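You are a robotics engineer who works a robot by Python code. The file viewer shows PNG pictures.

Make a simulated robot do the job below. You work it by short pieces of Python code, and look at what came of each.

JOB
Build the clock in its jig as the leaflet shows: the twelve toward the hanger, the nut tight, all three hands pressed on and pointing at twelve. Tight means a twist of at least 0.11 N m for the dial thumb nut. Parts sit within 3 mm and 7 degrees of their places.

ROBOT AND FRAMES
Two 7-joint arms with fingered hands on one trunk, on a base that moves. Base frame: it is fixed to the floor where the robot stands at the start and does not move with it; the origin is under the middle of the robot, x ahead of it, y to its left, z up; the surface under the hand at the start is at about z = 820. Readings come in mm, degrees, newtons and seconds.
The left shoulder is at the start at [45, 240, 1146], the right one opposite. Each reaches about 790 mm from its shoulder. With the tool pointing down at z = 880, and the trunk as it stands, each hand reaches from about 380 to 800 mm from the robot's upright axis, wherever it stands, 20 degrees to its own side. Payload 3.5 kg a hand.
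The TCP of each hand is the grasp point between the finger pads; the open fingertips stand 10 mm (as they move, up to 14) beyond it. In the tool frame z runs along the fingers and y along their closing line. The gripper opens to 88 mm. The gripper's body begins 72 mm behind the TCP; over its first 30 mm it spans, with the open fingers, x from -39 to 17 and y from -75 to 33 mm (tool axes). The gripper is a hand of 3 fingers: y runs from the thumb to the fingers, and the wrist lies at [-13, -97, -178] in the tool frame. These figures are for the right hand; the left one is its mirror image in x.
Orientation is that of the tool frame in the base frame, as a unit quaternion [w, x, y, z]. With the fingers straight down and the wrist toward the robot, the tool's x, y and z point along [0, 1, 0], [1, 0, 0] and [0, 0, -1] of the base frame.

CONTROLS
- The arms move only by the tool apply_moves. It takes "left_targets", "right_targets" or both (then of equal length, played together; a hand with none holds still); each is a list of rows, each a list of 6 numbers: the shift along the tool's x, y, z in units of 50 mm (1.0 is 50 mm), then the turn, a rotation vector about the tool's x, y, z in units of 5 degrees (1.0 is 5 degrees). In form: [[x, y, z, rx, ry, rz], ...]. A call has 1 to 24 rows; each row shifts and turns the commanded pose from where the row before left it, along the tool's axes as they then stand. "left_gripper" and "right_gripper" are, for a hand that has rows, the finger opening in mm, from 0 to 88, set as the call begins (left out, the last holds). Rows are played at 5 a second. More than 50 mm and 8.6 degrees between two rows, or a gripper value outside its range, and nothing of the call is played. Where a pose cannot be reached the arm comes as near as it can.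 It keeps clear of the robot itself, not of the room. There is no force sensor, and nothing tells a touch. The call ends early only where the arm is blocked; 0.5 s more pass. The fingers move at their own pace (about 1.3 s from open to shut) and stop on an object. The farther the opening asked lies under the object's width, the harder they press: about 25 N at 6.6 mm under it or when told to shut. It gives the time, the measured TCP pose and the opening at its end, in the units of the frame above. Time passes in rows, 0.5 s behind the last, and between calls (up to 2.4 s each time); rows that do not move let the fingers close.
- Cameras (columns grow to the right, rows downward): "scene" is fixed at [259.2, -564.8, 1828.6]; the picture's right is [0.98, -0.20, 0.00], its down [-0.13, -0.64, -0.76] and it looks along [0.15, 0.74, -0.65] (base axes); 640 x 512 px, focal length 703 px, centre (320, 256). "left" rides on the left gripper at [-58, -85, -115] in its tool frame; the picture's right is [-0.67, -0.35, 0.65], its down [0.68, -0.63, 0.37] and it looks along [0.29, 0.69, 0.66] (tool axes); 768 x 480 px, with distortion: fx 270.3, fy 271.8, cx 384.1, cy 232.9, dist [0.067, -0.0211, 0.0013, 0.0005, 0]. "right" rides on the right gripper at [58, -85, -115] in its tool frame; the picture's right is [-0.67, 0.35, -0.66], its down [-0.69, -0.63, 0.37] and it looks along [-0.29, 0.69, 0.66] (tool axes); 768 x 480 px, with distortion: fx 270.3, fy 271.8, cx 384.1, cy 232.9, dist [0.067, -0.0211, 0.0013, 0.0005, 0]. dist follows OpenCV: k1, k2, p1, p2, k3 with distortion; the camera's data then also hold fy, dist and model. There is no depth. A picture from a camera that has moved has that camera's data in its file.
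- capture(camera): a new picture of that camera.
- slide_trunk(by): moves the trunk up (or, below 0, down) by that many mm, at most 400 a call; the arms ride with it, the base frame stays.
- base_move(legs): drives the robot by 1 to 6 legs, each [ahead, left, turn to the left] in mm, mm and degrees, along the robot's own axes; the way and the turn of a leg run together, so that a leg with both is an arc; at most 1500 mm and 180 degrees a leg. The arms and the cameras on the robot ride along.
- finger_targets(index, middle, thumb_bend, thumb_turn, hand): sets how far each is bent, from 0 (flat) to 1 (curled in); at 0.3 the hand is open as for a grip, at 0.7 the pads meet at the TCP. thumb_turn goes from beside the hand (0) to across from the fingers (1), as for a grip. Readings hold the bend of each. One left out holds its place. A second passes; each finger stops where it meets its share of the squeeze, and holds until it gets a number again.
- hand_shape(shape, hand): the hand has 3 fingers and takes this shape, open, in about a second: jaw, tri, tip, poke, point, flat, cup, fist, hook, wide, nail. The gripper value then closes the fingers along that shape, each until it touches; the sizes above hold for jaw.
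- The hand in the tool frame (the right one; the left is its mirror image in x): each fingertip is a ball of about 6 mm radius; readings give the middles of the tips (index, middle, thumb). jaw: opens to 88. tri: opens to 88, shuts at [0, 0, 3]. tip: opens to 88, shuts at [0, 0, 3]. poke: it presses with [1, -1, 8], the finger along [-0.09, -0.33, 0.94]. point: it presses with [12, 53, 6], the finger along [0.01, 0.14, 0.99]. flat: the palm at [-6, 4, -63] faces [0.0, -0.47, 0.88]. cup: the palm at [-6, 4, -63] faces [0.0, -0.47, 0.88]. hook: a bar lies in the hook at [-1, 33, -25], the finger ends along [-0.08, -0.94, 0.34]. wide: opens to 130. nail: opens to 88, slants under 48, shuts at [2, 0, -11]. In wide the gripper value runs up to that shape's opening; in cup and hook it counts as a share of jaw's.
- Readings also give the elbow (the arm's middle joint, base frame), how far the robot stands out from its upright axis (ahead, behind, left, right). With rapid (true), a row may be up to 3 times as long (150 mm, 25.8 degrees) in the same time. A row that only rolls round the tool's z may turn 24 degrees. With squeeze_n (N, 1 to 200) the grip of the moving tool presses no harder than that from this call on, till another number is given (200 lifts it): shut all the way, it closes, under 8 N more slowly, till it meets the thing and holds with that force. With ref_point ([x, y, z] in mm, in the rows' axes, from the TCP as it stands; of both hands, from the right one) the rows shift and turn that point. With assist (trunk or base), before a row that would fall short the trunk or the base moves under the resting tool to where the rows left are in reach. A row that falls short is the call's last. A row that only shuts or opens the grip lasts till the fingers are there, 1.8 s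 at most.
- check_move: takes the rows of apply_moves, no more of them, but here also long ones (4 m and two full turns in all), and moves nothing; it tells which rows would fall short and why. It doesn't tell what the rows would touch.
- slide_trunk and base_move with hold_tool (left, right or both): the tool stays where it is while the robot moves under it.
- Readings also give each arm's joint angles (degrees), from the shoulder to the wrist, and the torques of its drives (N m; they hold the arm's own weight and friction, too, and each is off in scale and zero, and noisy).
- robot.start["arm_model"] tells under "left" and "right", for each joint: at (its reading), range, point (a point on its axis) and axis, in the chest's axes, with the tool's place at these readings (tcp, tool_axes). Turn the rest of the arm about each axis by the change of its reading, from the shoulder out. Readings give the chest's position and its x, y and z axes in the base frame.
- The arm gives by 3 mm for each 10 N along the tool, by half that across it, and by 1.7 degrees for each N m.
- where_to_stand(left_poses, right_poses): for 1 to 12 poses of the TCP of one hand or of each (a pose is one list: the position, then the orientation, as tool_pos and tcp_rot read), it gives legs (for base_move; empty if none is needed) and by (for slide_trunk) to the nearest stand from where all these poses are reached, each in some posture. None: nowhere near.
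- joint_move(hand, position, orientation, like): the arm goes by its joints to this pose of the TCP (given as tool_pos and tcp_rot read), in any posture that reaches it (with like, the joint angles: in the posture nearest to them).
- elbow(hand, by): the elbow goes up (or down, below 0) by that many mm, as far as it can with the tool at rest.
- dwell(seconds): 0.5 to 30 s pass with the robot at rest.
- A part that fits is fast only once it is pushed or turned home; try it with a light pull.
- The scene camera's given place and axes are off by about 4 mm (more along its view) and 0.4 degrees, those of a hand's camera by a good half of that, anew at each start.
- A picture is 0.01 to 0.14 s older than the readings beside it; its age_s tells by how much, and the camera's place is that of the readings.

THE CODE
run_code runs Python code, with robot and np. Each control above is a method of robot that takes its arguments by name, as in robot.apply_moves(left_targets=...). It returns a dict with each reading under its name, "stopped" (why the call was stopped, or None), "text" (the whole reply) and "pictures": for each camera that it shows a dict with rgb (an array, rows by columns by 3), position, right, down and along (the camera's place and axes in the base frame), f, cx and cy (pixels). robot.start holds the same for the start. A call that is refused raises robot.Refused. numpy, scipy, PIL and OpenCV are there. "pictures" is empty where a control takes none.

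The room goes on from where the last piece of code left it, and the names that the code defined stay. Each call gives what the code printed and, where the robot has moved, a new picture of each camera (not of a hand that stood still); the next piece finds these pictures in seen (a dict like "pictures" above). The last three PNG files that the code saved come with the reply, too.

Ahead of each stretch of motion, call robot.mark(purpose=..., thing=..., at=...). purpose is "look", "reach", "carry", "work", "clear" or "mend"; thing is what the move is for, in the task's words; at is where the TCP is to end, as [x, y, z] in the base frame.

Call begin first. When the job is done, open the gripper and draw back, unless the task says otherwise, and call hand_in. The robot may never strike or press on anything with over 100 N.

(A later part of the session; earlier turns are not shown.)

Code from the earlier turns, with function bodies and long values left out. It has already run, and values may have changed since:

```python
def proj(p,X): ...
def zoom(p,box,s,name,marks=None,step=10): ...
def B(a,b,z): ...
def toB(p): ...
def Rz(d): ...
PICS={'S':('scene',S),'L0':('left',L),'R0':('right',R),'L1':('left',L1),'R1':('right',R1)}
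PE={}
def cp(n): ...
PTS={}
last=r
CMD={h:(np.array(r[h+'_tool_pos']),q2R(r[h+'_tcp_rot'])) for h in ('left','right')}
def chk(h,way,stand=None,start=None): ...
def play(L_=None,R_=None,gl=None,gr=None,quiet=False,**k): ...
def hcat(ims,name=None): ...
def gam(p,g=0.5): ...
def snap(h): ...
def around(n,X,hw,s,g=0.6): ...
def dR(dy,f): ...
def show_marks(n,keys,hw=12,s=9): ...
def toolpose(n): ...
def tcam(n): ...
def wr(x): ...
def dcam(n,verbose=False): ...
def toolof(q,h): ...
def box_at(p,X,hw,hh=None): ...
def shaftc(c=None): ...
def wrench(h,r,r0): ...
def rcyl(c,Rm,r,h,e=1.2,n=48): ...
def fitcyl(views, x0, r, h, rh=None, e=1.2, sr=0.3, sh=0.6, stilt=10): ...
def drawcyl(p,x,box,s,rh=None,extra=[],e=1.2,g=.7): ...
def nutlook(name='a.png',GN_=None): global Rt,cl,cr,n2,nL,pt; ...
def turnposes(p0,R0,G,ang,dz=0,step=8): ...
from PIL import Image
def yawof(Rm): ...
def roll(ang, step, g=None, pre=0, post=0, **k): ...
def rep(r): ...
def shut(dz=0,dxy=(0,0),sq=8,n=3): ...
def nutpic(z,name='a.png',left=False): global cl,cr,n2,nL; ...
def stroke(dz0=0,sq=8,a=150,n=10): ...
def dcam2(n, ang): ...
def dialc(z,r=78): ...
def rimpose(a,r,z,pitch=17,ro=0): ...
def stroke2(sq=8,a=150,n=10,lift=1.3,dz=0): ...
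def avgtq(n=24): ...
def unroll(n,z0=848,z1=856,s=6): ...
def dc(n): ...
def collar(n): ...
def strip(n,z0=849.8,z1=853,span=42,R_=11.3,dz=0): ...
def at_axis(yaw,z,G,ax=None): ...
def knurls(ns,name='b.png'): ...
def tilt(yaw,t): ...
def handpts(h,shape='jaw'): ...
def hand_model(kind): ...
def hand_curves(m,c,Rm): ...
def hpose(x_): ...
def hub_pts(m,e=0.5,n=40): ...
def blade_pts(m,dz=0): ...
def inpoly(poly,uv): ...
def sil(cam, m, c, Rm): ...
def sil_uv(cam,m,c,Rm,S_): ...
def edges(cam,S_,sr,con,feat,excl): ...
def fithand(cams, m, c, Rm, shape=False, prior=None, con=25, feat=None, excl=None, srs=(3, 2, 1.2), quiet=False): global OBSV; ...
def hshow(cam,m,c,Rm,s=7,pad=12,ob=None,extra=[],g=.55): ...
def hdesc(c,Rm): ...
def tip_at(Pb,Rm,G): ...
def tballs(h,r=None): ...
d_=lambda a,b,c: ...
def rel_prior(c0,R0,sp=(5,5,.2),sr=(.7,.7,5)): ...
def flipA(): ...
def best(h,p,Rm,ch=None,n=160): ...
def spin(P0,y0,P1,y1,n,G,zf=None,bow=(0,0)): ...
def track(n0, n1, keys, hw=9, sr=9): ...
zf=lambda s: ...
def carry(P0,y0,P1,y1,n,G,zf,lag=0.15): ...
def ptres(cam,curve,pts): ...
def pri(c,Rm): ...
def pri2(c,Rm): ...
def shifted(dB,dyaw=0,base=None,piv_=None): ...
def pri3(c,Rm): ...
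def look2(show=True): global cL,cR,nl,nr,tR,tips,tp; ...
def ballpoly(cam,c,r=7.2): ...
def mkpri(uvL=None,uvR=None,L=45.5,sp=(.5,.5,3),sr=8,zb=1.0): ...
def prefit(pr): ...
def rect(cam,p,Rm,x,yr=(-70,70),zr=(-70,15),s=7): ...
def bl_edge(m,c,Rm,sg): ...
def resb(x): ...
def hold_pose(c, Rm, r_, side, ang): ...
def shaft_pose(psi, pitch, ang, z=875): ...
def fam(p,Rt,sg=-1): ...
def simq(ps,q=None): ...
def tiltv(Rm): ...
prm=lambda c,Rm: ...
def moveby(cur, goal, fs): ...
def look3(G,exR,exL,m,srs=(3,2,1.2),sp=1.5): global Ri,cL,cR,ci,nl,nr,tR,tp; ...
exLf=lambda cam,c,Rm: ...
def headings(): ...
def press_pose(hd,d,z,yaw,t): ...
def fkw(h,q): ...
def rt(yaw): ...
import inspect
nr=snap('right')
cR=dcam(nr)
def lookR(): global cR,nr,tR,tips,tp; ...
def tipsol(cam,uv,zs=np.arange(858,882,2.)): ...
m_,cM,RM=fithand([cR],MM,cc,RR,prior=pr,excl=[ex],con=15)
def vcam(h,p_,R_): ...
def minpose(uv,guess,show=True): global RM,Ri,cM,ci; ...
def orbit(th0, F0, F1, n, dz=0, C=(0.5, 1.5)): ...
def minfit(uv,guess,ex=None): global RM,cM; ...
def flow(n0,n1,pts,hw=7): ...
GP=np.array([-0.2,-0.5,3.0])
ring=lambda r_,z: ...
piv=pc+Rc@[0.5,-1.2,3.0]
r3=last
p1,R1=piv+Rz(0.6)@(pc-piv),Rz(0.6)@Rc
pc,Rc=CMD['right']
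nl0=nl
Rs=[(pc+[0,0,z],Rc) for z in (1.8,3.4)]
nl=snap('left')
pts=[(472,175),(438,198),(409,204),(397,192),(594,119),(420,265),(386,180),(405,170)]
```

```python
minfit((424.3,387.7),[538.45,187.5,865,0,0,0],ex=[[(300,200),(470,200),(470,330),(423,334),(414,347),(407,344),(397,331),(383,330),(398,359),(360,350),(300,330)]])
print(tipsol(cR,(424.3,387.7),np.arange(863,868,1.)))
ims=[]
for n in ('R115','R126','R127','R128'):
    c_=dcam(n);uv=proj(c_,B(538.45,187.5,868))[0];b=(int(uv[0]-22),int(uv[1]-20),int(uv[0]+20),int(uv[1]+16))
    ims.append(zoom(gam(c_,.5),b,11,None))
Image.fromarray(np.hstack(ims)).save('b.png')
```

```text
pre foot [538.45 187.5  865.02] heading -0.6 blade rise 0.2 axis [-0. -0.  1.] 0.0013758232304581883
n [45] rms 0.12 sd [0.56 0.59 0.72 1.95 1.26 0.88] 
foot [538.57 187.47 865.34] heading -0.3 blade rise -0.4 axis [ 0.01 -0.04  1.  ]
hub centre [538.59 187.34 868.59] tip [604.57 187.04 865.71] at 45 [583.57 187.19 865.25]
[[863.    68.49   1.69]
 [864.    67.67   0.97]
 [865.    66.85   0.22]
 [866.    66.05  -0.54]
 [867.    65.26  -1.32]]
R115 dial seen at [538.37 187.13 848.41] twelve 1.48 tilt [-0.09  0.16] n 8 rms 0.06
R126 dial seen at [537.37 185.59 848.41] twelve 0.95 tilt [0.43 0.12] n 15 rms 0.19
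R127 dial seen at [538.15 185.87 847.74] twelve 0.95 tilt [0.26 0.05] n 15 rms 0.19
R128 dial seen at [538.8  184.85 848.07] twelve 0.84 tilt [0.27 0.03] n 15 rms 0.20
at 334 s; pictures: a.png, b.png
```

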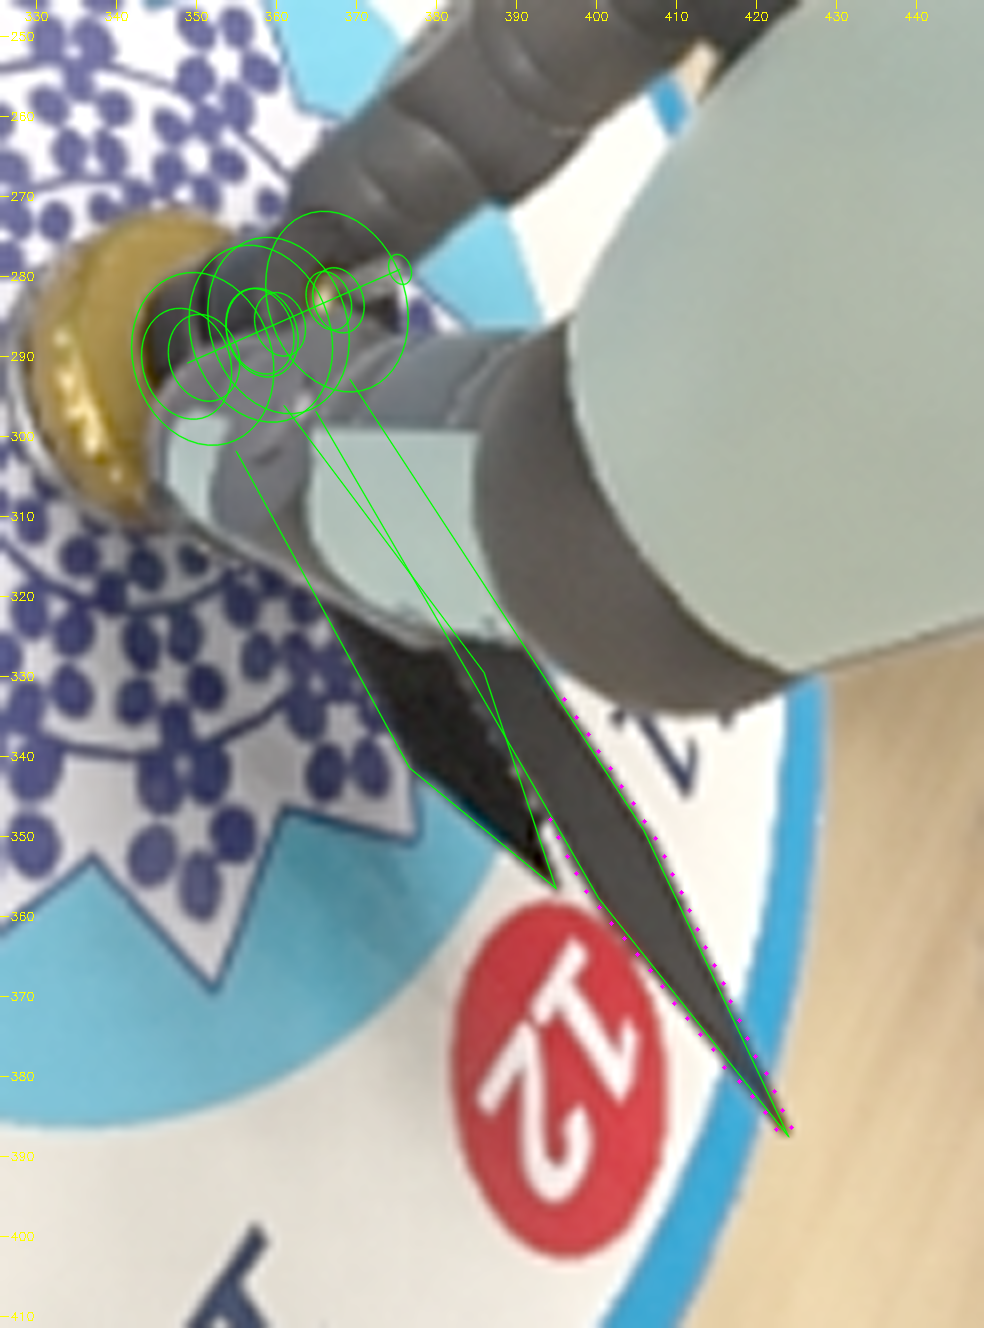

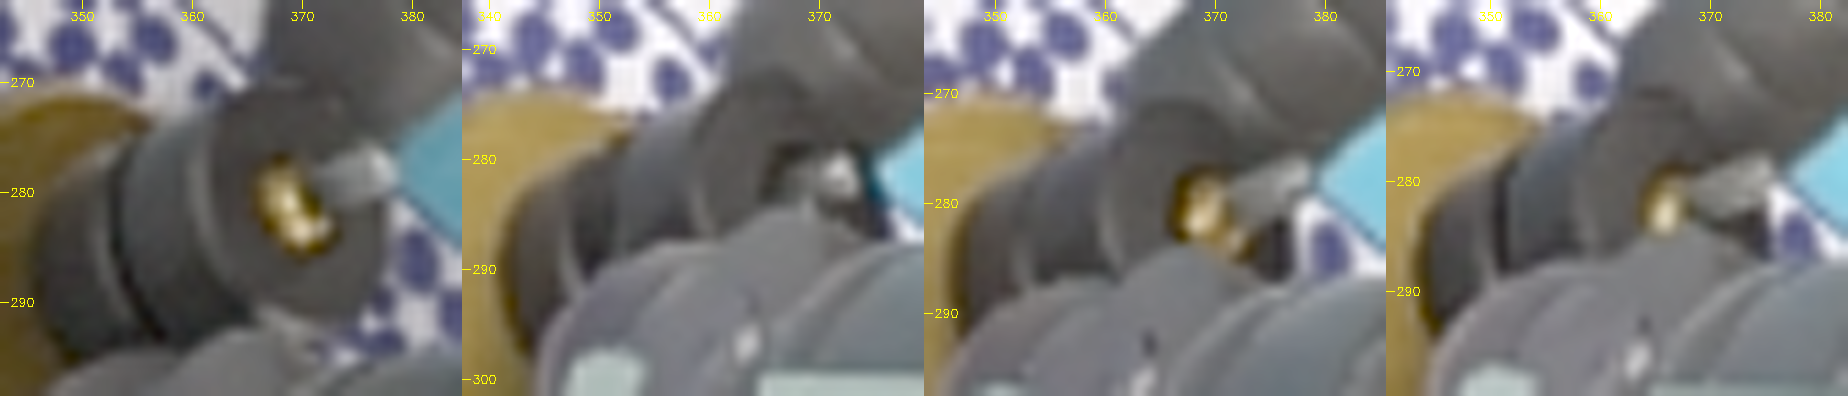

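```python
pc,Rc=CMD['right'];nl0=nl
play(R_=[(pc+[0,0,1.6],Rc)])
lookR();nl=snap('left');print('F',wrench('right',last,r3))
print(flow(nl0,nl,pts).round(2).tolist())
def tipuv(cam,uv0,hw=4):
    pass
ims=[]
for n in ('R128',nr):
    c_=dcam(n);uv=proj(c_,B(538.45,187.5,868))[0];b=(int(uv[0]-22),int(uv[1]-20),int(uv[0]+20),int(uv[1]+16))
    ims.append(zoom(gam(c_,.5),b,11,None))
Image.fromarray(np.hstack(ims)).save('b.png')
minfit((424.3,387.7),[538.45,187.5,866,0,0,0],ex=[[(300,200),(470,200),(470,330),(423,334),(414,347),(407,344),(397,331),(383,330),(398,359),(360,350),(300,330)]])
```

```text
t 334.8 chest [24.3, 128.6, 1148.2]
right [428.1 375.  876.1] B [538.06 185.45 876.1 ] err [-0.07 -2.4  -0.52] rot err [-0.05 -0.04 -0.3 ] w 3.0 
   q [86.0, 25.9, -79.4, 70.8, 135.7, -63.7, -43.4] el [449.6, 24.0, 1107.4] tips [[1.3, 8.8, 3.7], [-7.5, -2.5, -44.1], [0.9, -10.6, 3.3]]
R129 dial seen at [537.99 185.97 850.08] twelve 0.72 tilt [ 0.27 -0.46] n 15 rms 0.20
R129 PT [538.79 188.61 869.29] idx [534.73 196.54 868.97] thumb [541.34 178.3  868.53] shaft in tool [ 0.68 -0.94  2.96] cmd-true [ 0.2  -0.84  4.32] yaw 108.8 w 3.0 [[1.3, 8.8, 3.7], [-7.5, -2.5, -44.1], [0.9, -10.6, 3.3]]
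F [ 0.37 -0.41 -1.51]
[[-1.2000000476837158, -1.7400000095367432], [-1.1399999856948853, -1.6299999952316284], [-0.9800000190734863, -1.2000000476837158], [-0.5899999737739563, -1.1100000143051147], [0.23000000417232513, -0.38999998569488525], [-0.18000000715255737, -0.05000000074505806], [-0.25, -1.409999966621399], [-0.5400000214576721, -1.440000057220459]]
R128 dial seen at [538.8  184.85 848.07] twelve 0.84 tilt [0.27 0.03] n 15 rms 0.20
R129 dial seen at [537.99 185.97 850.08] twelve 0.72 tilt [ 0.27 -0.46] n 15 rms 0.20
pre foot [538.45 187.5  865.98] heading -0.3 blade rise -0.2 axis [ 0. -0.  1.] 0.0003934992017160013
n [44] rms 0.11 sd [0.56 0.59 0.73 2.04 1.31 0.88] 
foot [538.48 187.48 865.28] heading -0.3 blade rise -0.3 axis [ 0.   -0.05  1.  ]
hub centre [538.5  187.34 868.53] tip [604.49 187.05 865.78] at 45 [583.48 187.2  865.27]
at 335 s; pictures: scene, b.png, a.png
```

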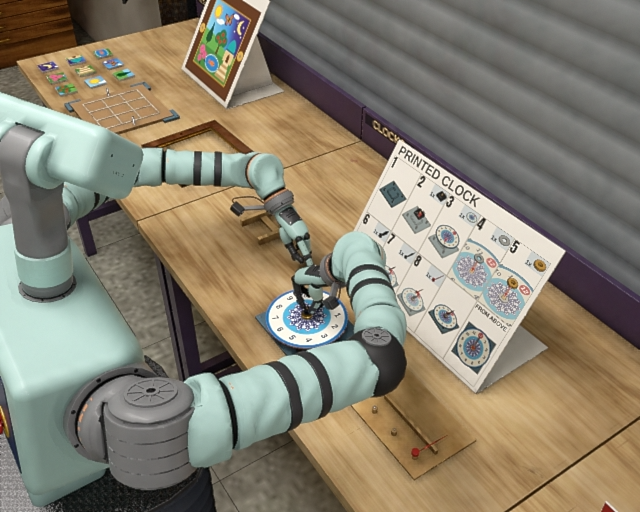

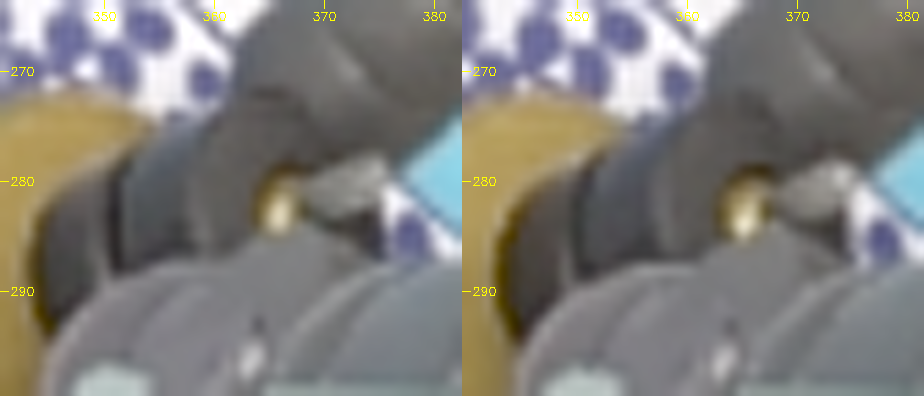

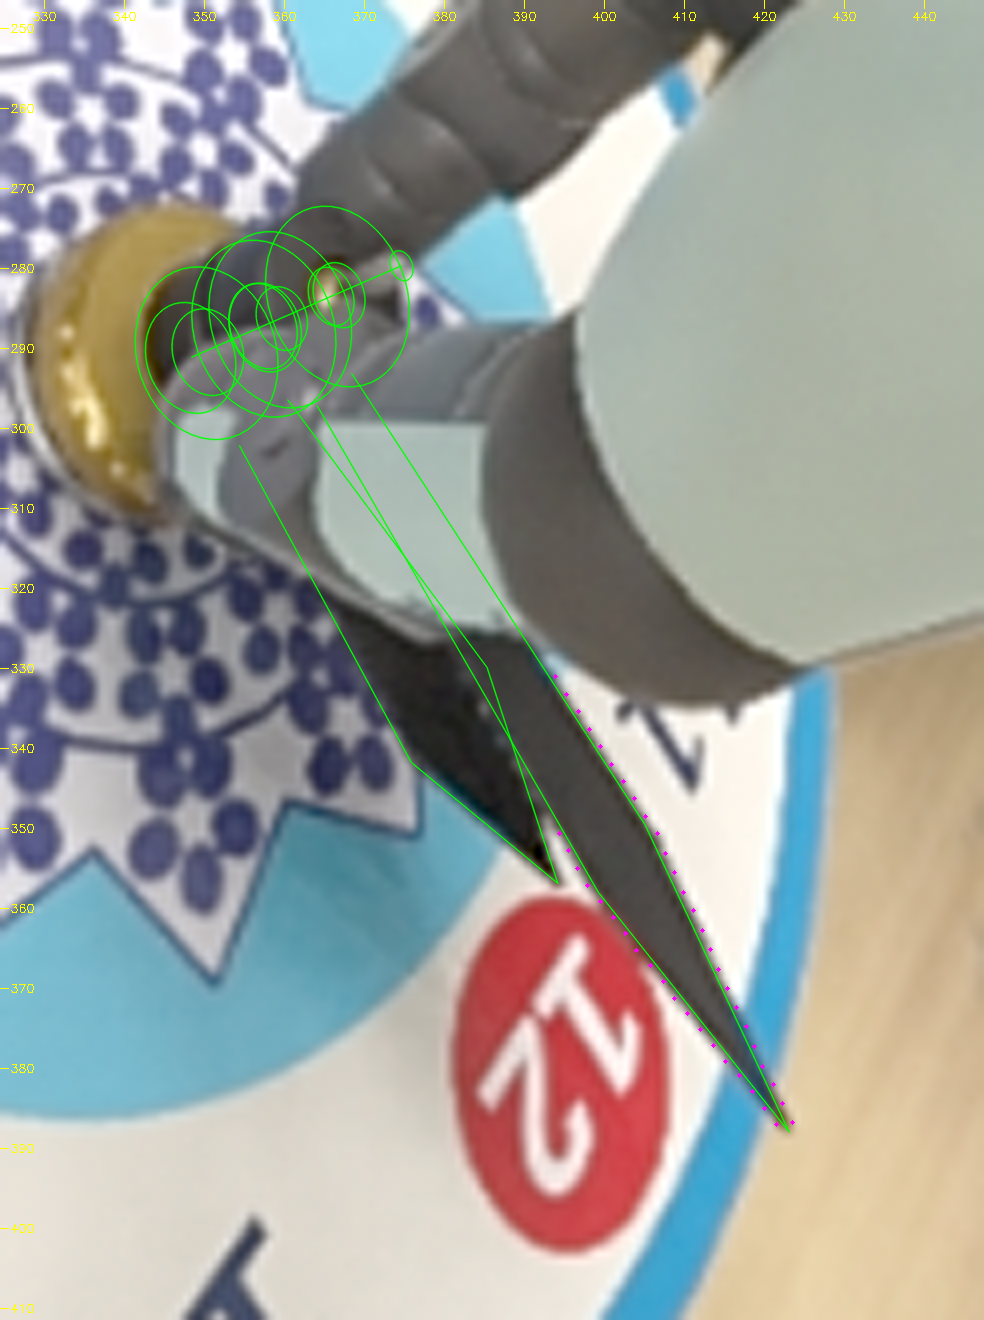

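```python
cM9,RM9=cM.copy(),RM.copy()
pc,Rc=CMD['right']
robot.mark(purpose='clear',thing='minute hand',at=list(pc+[0,0,22]))
play(R_=[(pc-[0,0,2.0],Rc),(pc-[0,0,3.6],Rc)],quiet=True)
pc,Rc=CMD['right'];c0=toB(pc+Rc@GP)
YS=103
CAP=np.array([522.3,-163.1,844.9]);offT=np.array([0.7,1.5,1.5])
pre=tip_at(CAP+offT+[0,0,13],rt(YS),GP)
Rs1=[(pc,Rc),(pc,Rc),(pc+[0,0,4],Rc),(pc+[0,0,13],Rc),tip_at(c0+[0,-3,24],Rc,GP)]
a=toB(Rs1[-1][0]+Rc@GP);b=CAP+offT+[0,0,13]
Rs2=[]
for s,z in zip([0.04,0.13,0.26,0.39,0.52,0.65,0.78,0.89,0.96,0.99,1],[901,906,908,907,904,899,892,883,873,865,b[2]]):
    P_=a+(b-a)*s;P_[2]=z;Rs2.append(tip_at(P_,rt(yawof(Rc)+(YS-yawof(Rc))*s),GP))
print(a,b);chk('right',Rs1+Rs2)
```

```text
[539.33 184.38 893.99] [ 523.  -161.6  859.4]
every row is in reach
right fingertips at the last pose, as now bent (base frame): [[539.0, 53.0, 856.0], [554.0, 46.0, 903.0], [551.0, 37.0, 856.0]]
at 335 s; pictures: scene
```

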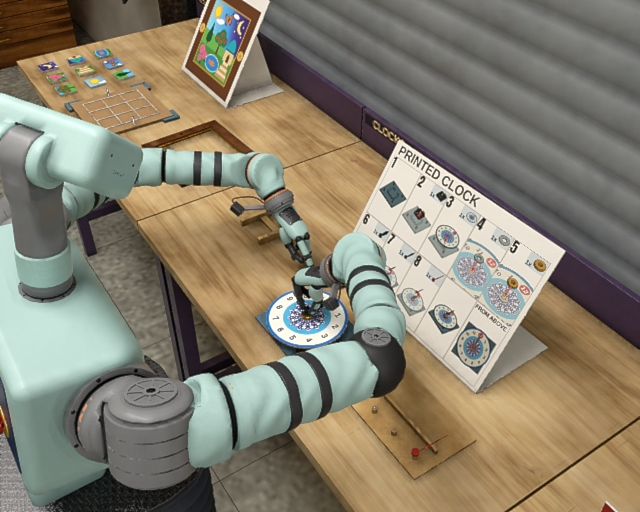

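```python
play(R_=Rs1[:4],gr=26,quiet=True)
lookR();nr_min=nr;c_min=cR
robot.mark(purpose='reach',thing='second hand',at=list(pre[0]-[0,0,16]))
play(R_=Rs1[4:]+Rs2)
nr=snap('right');nl=snap('left')
Image.fromarray(around(nr,B(540,-163,842),80,6,0.7)).save('a.png')
Image.fromarray(around(nr_min,B(555,187,862),80,6,0.6)).save('b.png')
Image.fromarray(zoom(gam(cp(nl),0.7),(365,70,495,200),8,None)).save('c.png')
```

```text
R130 dial seen at [538.49 186.09 849.33] twelve 0.92 tilt [0.23 0.  ] n 17 rms 0.19
R130 PT [538.92 187.91 880.63] idx [532.58 205.86 880.52] thumb [545.46 169.04 879.59] shaft in tool [ 0.57 -0.24  2.98] cmd-true [ 0.07 -0.12  2.39] yaw 108.6 w 24.6 [[0.3, 19.0, 4.1], [-7.0, -3.3, -39.8], [-0.2, -20.0, 3.0]]
t 341.1 chest [25.5, 126.3, 1146.9]
right [546.3  46.  858.7] B [ 523.18 -163.82  858.7 ] err [ 1.37 -2.15 -3.72] rot err [ 0.15  0.3  -0.14] w 24.6 
   q [65.8, 72.8, -72.5, 87.3, 152.6, -76.9, -68.7] el [423.9, -228.4, 1124.8] tips [[0.3, 19.0, 4.1], [-7.0, -3.3, -39.8], [-0.2, -20.0, 3.0]]
at 341 s; pictures: scene, right, a.png, b.png, c.png
```

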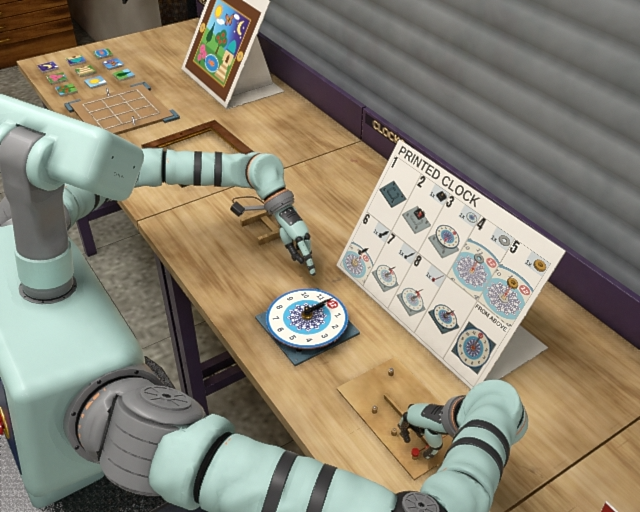

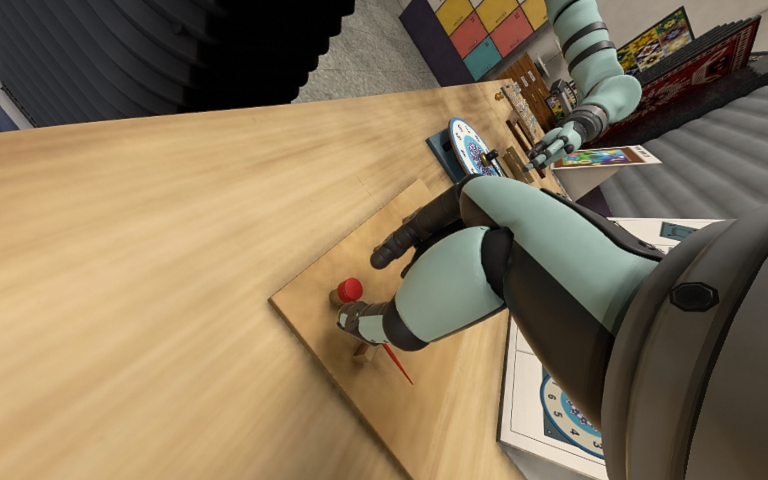

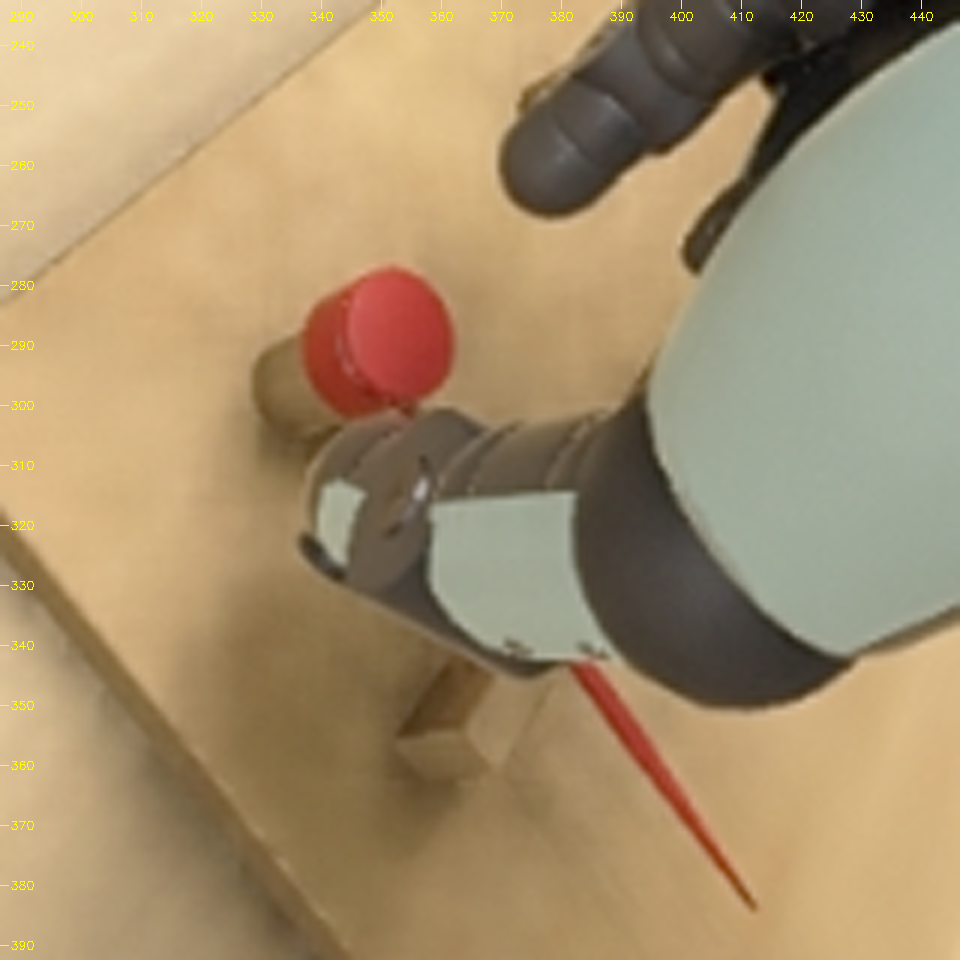

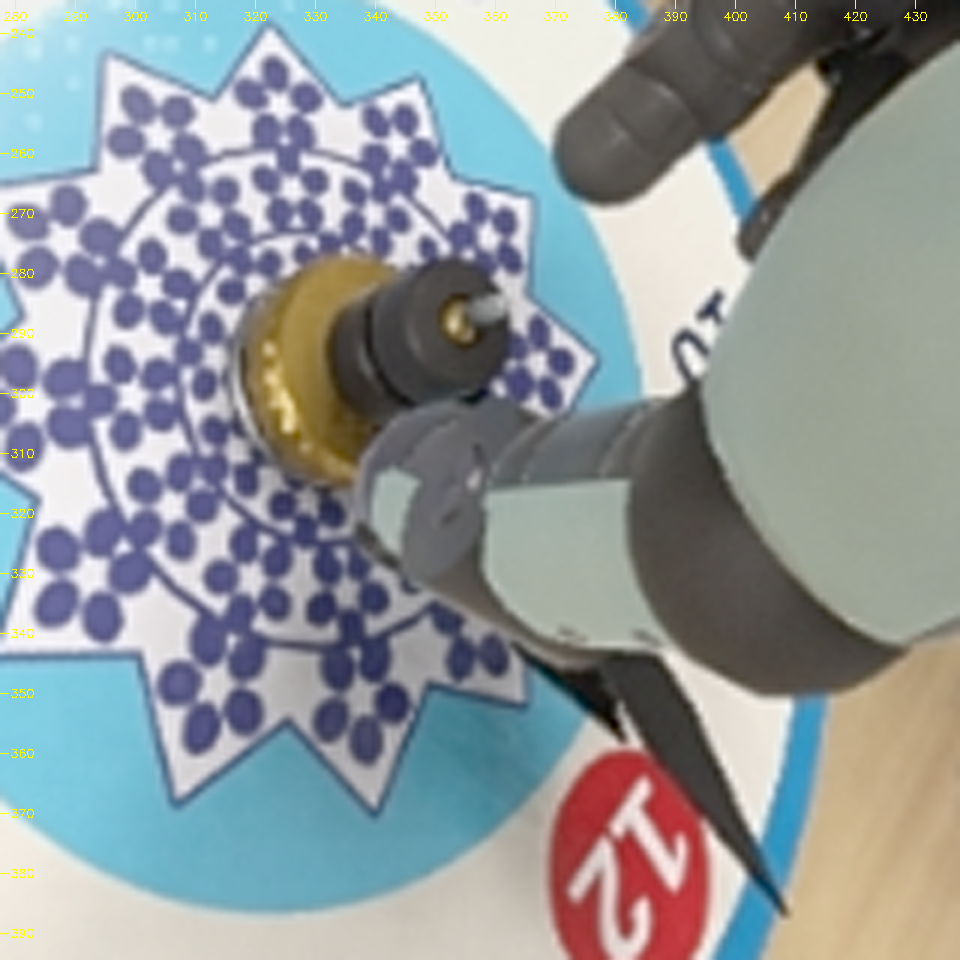

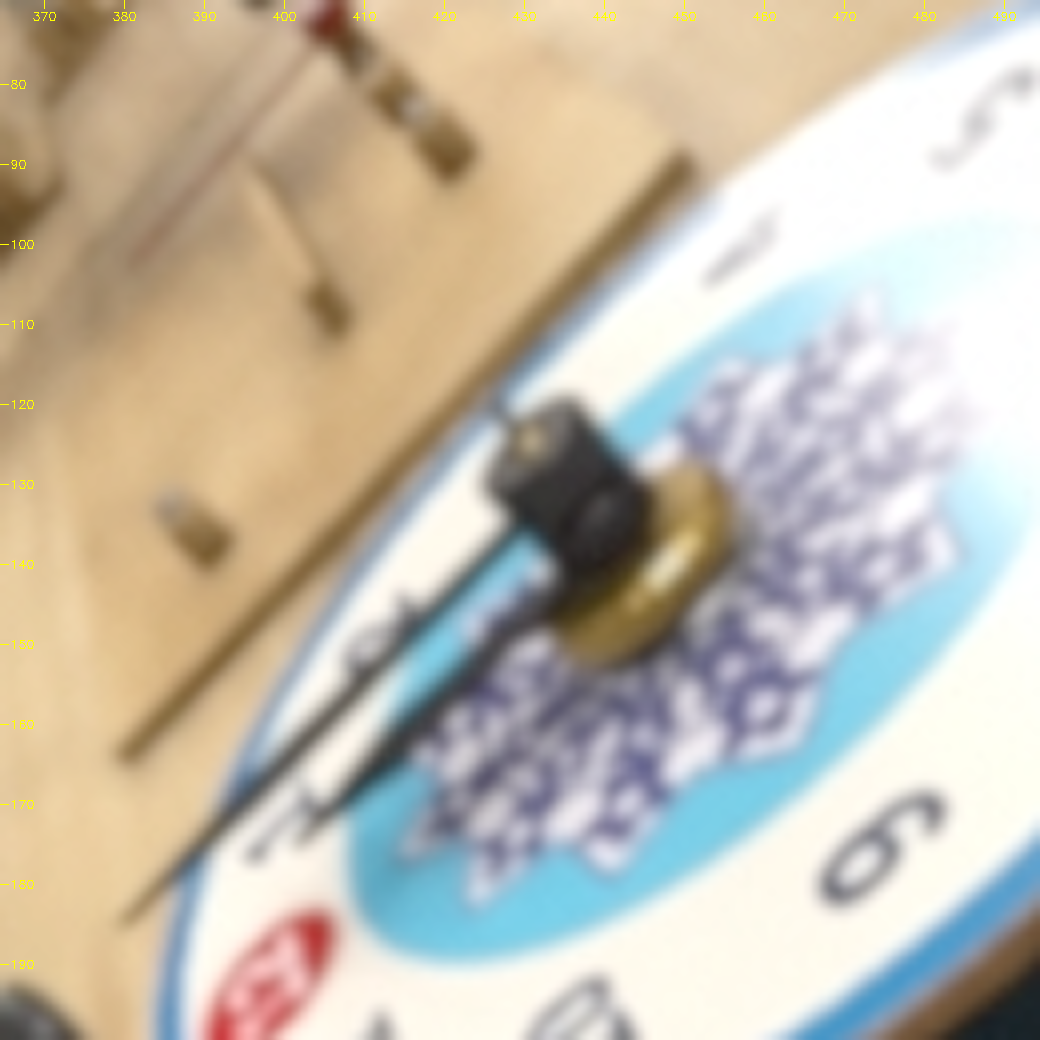

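```python
print({k:(toB(v) if np.ndim(v)==1 and len(v)==3 else v) for k,v in PTS.items()})
```

```text
{'sec top': array([ 522.31, -163.09,  844.85]), 'sec tip': array([ 591.28, -163.77,  839.13]), 'min tip': array([ 595.11, -129.27,  869.53]), 'min hub': array([ 539.01, -123.67,  835.34]), 'hr tip': array([539.13, -89.07, 826.24]), 'hr hub': array([539.29, -43.48, 832.68]), 'peg washer': array([597.83,  -3.75, 840.28]), 'peg min': array([ 522.57, -108.42,  840.02]), 'peg hr': array([522.79, -53.45, 840.62]), 'nut': array([516.34,  -6.35, 833.21]), 'washer': array([560.24, -47.11, 838.03]), 'tray c1': array([ 498.13, -193.17,  823.93]), 'tray c2': array([ 631.64, -194.2 ,  823.79]), 'tray c3': array([632.16,  25.62, 823.52]), 'tray c4': array([498.35,  25.67, 823.34]), 'dial c': array([639.73, 496.06, 842.82]), 'shaft tip': array([876.85, 535.31, 870.41]), 'shaft white top': array([876.63, 535.69, 855.1 ]), 'shaft base': array([876.46, 535.85, 834.68]), 'n12': array([614.11, 550.47, 842.78]), 'n1': array([645.07, 556.1 , 842.74]), 'n2': array([674.56, 545.21, 842.83]), 'n3': array([694.82, 521.35, 842.85]), 'n4': array([700.61, 490.82, 842.63]), 'n5': array([688.93, 461.14, 842.86]), 'n6': array([664.79, 440.82, 842.82]), 'n7': array([633.46, 436.14, 842.75]), 'n8': array([604.53, 446.55, 842.85]), 'n9': array([584.71, 470.92, 842.75]), 'n10': array([579.23, 501.14, 842.76]), 'n11': array([590.01, 530.19, 842.88]), 'sFR': array([605.14, 119.27, 828.53]), 'sNR': array([470.88, 119.65, 828.67]), 'sNL': array([471.38, 253.64, 829.08]), 'sFL': array([605.64, 253.38, 829.41]), 'pFL': array([588.5 , 236.01, 843.14]), 'pNL': array([488.58, 236.13, 842.45]), 'pFR': array([587.67, 136.11, 843.19]), 'pNR': array([488.41, 136.66, 842.83]), 'hang hole': array([889.09, 495.31, 823.52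]), 'hang c1': array([882.14, 482.63, 822.89]), 'hang c2': array([902.79, 489.31, 823.01]), 'tip8': array([535.75, 185.27, 899.36]), 'knot1': array([516.4 ,  88.56, 819.93]), 'knot2': array([658.54, 265.64, 820.56]), 'hr wl': array([534.42, -74.24, 828.12]), 'hr wr': array([544.38, -75.11, 828.39]), 'min wl': array([ 578.42, -124.11,  858.42]), 'min wr': array([ 577.99, -131.06,  857.25]), 'rail c': array([553.39, -39.35, 837.14]), 'shaft tip2': array([538.4, 187.2, 878. ])}
at 341 s; pictures: none, as the robot has not moved
```

```python
c=[]
for n,(h,p) in PICS.items():
    if h=='scene':continue
    q=cp(n);X=PTS['sec top'];d=np.linalg.norm(q['position']-X)
    if (X-q['position'])@q['along']<50 or d>260:continue
    uv=proj(q,X)[0]
    if 20<uv[0]<750 and 20<uv[1]<460:
        rgb=p['rgb'][int(uv[1])-2:int(uv[1])+3,int(uv[0])-2:int(uv[0])+3].reshape(-1,3).mean(0)
        if rgb[0]>1.6*rgb[1]:c.append((n,round(d),uv.round(0).tolist(),n in PE))
print(c)
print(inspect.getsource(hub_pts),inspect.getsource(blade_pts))
```

```text
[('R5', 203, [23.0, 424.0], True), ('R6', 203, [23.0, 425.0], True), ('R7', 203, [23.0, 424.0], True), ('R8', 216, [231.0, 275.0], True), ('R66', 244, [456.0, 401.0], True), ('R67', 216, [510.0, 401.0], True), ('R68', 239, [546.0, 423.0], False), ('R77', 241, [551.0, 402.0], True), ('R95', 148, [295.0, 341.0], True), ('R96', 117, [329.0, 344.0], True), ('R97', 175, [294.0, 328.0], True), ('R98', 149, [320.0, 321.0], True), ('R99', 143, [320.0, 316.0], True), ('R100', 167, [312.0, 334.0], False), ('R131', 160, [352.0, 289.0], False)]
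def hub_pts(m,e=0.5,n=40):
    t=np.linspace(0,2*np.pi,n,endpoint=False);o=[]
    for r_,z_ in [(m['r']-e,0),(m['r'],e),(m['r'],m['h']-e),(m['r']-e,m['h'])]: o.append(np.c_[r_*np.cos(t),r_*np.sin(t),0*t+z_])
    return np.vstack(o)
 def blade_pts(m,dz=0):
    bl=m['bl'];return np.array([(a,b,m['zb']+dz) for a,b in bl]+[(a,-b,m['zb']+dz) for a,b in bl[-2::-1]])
at 341 s; pictures: none, as the robot has not moved
```

```python
red=lambda rgb:rgb[...,1]+0.5*rgb[...,2]-0.3*rgb[...,0]
SM0=dict(r=6.2,h=6.5,rh=1.1,bl=[(6.0,1.3),(40,1.1),(70,0)],zb=0.6,th=0.8)
cS,RS=hpose([522.3,-163.1,838.4,-0.5,0,0])
ims=[hshow(cp(n),SM0,cS,RS,s=5,pad=15,g=.8) for n in ('R95','R96','R97','R99',nr)]
Image.fromarray(hcat(ims[:3])).save('a.png');Image.fromarray(hcat(ims[3:])).save('b.png')
```

```text
at 341 s; pictures: a.png, b.png
```

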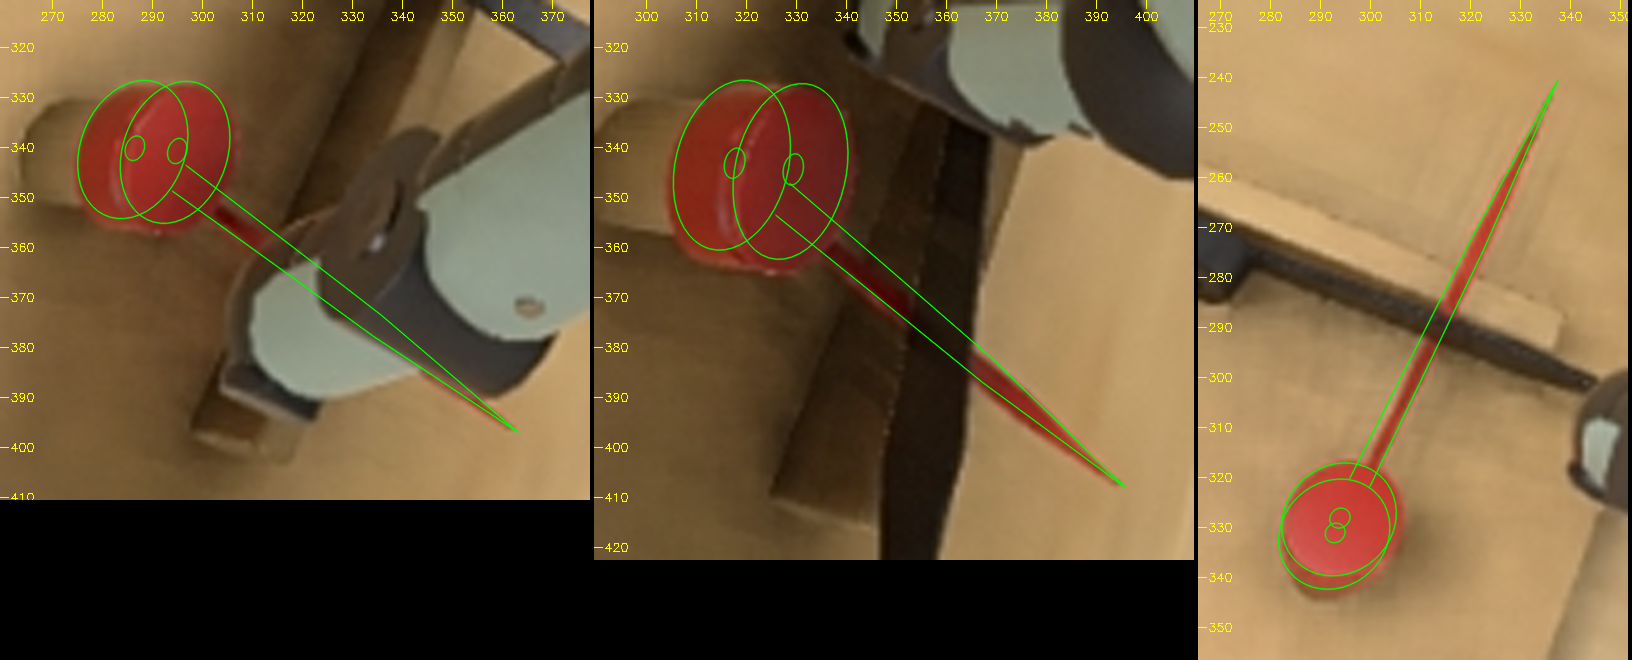

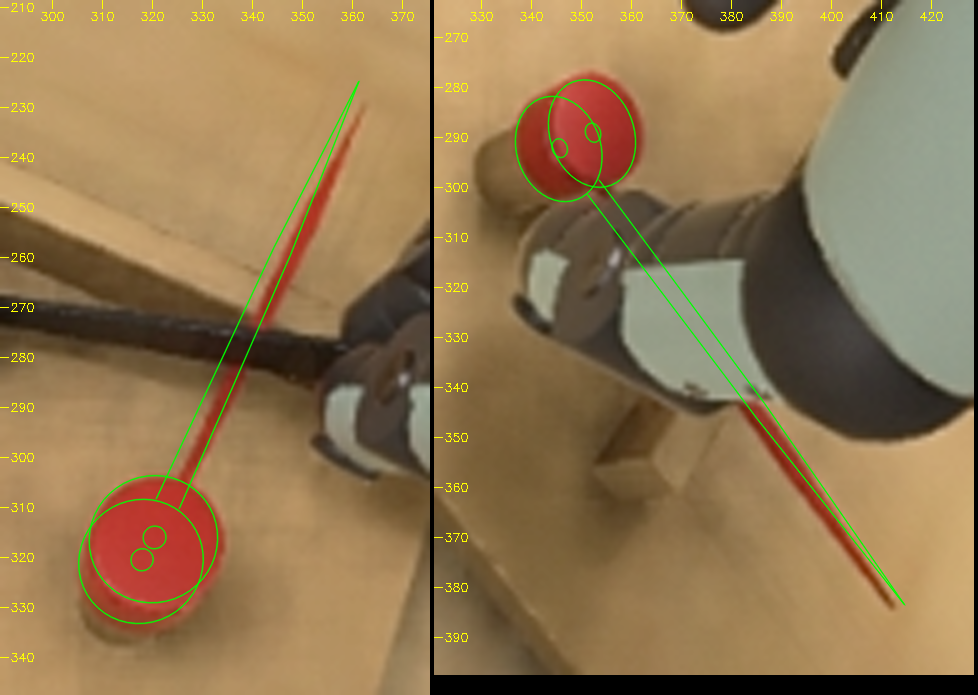

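```python
SM0=dict(r=6.5,h=6.5,rh=1.1,bl=[(6.0,0.9),(45,1.2),(69.5,0)],zb=0.6,th=0.8)
cS,RS=hpose([522.4,-163.6,838.4,-0.5,0,0])
lvl=lambda c,Rm:np.r_[np.degrees(Rm[:2,2])/1.5]
ex95=[[(309,350),(345,325),(385,320),(385,380),(355,395),(300,402)]];ex96=[[(345,310),(375,310),(370,385),(362,425),(345,425),(350,372)]];ex97=[[(305,283),(325,283),(325,297),(305,297)]]
SM,cS,RS=fithand([cp('R95'),cp('R96'),cp('R97')],SM0,cS,RS,shape=True,prior=lvl,con=12,feat=red,excl=[ex95,ex96,ex97])
print(hdesc(cS,RS))
ims=[hshow(cp(n),SM,cS,RS,s=5,pad=15,g=.8,ob=o) for n,o in zip(('R95','R96','R97'),OBSV)]
Image.fromarray(hcat(ims[:3])).save('a.png')
cam=cp(nr);tp,tR=toolof(cam,'right')
exT=[(330,306),(345,303.5),(358,301),(390,300),(400,350),(383,345),(330,335)]
pr=lambda c,Rm:np.r_[np.degrees(Rm[:2,2])/1.0,toB(c-cS)/np.array([2,2,1.2])]
_,c1,R1=fithand([cam],SM,cS,RS,prior=pr,con=12,feat=red,excl=[[exT]]);print(hdesc(c1,R1))
capc=c1+R1[:,2]*SM['h']/2
print('cap middle',toB(capc),'in tool',tR.T@(capc-tp),'PT',toB(tp+tR@GP),'cmd-read',toB(CMD['right'][0]-tp))
Image.fromarray(hshow(cam,SM,c1,R1,s=8,pad=15,g=.8,ob=OBSV[0])).save('b.png')
```

```text
n [54, 66, 80] rms 0.28 sd [0.1  0.09 0.16 0.66 0.37 0.1  0.04 0.18 0.33 0.07 1.61 0.05 2.25] {'r': np.float64(6.187218428427451), 'h': np.float64(8.858397160479104), 'rh': 1.1, 'bl': [(6.0, np.float64(0.5060727283399088)), (np.float64(46.60647567881293), np.float64(1.1136586681018854)), (np.float64(73.893752526159), 0)], 'zb': np.float64(1.2955403950821887), 'th': 0.8}
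foot [ 522.47 -163.43  837.55] heading -0.4 blade rise -0.3 axis [ 0.01 -0.02  1.  ]
n [81] rms 0.14 sd [0.09 0.49 0.57 0.94 0.76 0.59] 
foot [ 521.93 -163.28  838.4 ] heading -2.1 blade rise -0.2 axis [0. 0. 1.]
cap middle [ 521.94 -163.27  842.83] in tool [ 0.86 -0.88 16.69] PT [ 523.11 -163.43  856.52] cmd-read [-0.13  1.85  2.88]
at 341 s; pictures: a.png, b.png
```

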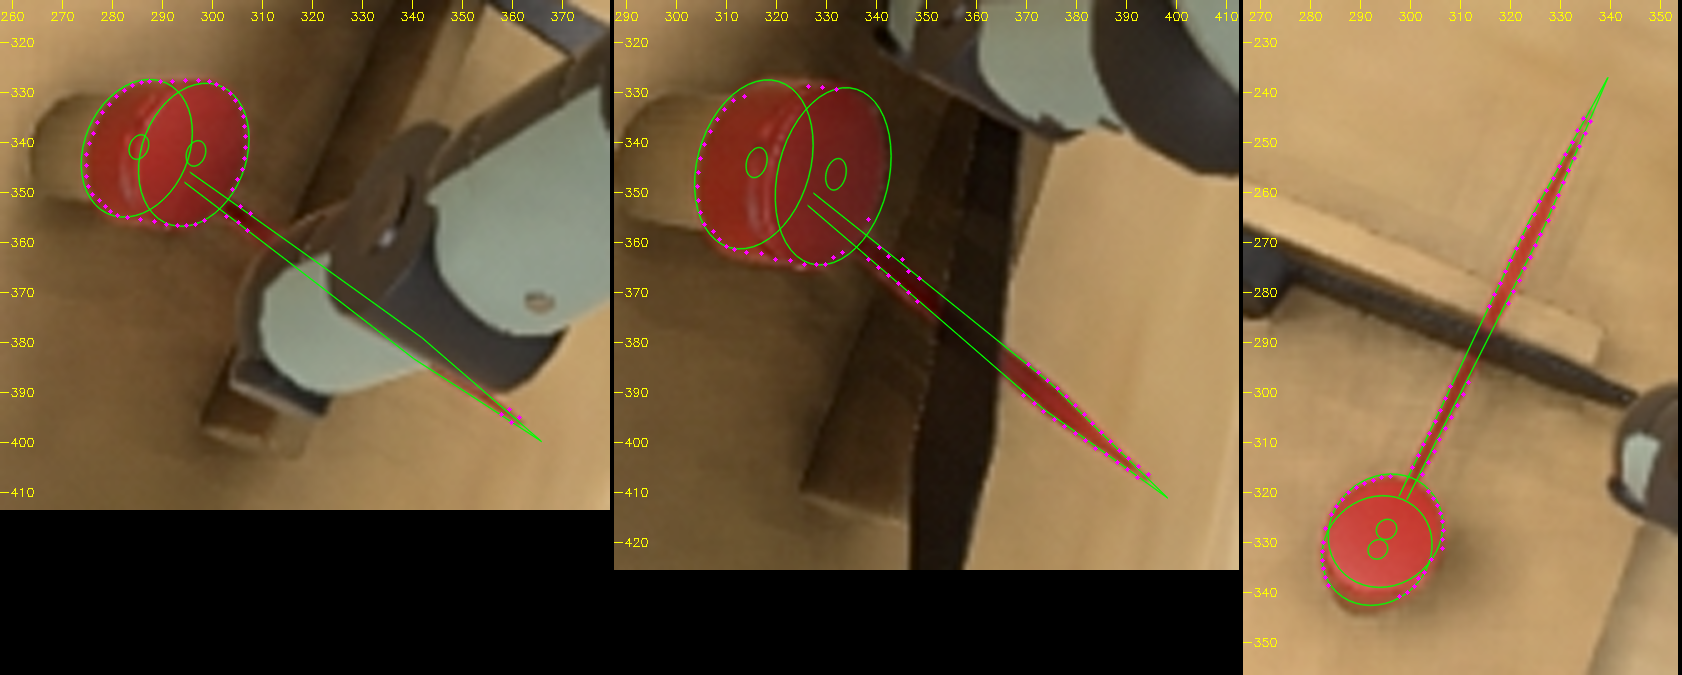

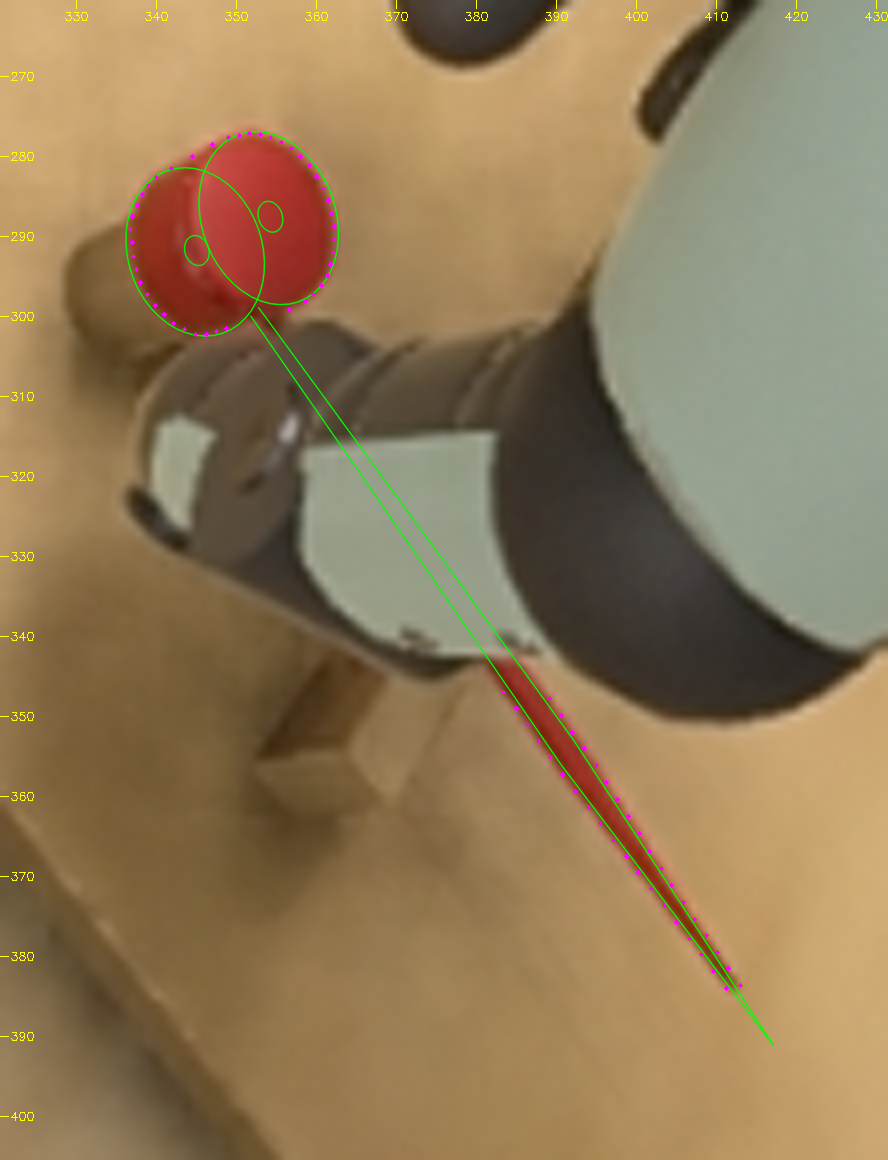

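```python
Image.fromarray(show_marks(nr,['tray c1','tray c4','sec tip','sec top','knot1'],hw=12,s=12)).save('a.png')
for r_,h_ in ((6.2,7.5),(6.4,7.0),(6.5,6.5)):
    SM=dict(r=r_,h=h_,rh=1.1,bl=[(6.0,0.7),(46,1.15),(69.3,0.2)],zb=0.6,th=0.8)
    SM['bl']=[(6.0,0.7),(46,1.15),(69.5,0)]
    pr=lambda c,Rm:np.r_[np.degrees(Rm[:2,2])/1.0,toB(c-B(522.4,-163.4,838.3))/np.array([2,2,2]),(proj(cam,c+Rm@[69.3,0,.6])[0]-[412.6,384.7])/.5]
    _,c1,R1=fithand([cam],SM,cS,RS,prior=pr,con=12,feat=red,excl=[[exT]]);print(hdesc(c1,R1))
    capc=c1+R1[:,2]*SM['h']/2
    print('cap middle',toB(capc),'in tool',tR.T@(capc-tp))
Image.fromarray(zoom(gam(cp('R96'),.6),(295,318,355,378),14,None)).save('b.png')
```

```text
n [80] rms 0.25 sd [0.07 0.58 0.68 0.93 0.62 0.42] 
foot [ 520.66 -166.62  843.42] heading -0.3 blade rise -2.4 axis [ 0.04 -0.02  1.  ]
cap middle [ 520.82 -166.69  847.17] in tool [ 2.73 -3.7  12.19]
n [78] rms 0.29 sd [0.08 0.66 0.77 1.24 0.69 0.46] 
foot [ 521.   -165.77  842.63] heading -0.7 blade rise -2.2 axis [ 0.04 -0.03  1.  ]
cap middle [ 521.13 -165.87  846.13] in tool [ 2.24 -3.04 13.27]
n [78] rms 0.36 sd [0.09 0.79 0.89 1.97 0.83 0.56] 
foot [ 520.97 -165.83  843.03] heading -0.7 blade rise -2.5 axis [ 0.04 -0.05  1.  ]
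cap middle [ 521.11 -165.99  846.27] in tool [ 2.29 -3.14 13.12]
at 341 s; pictures: a.png, b.png
```

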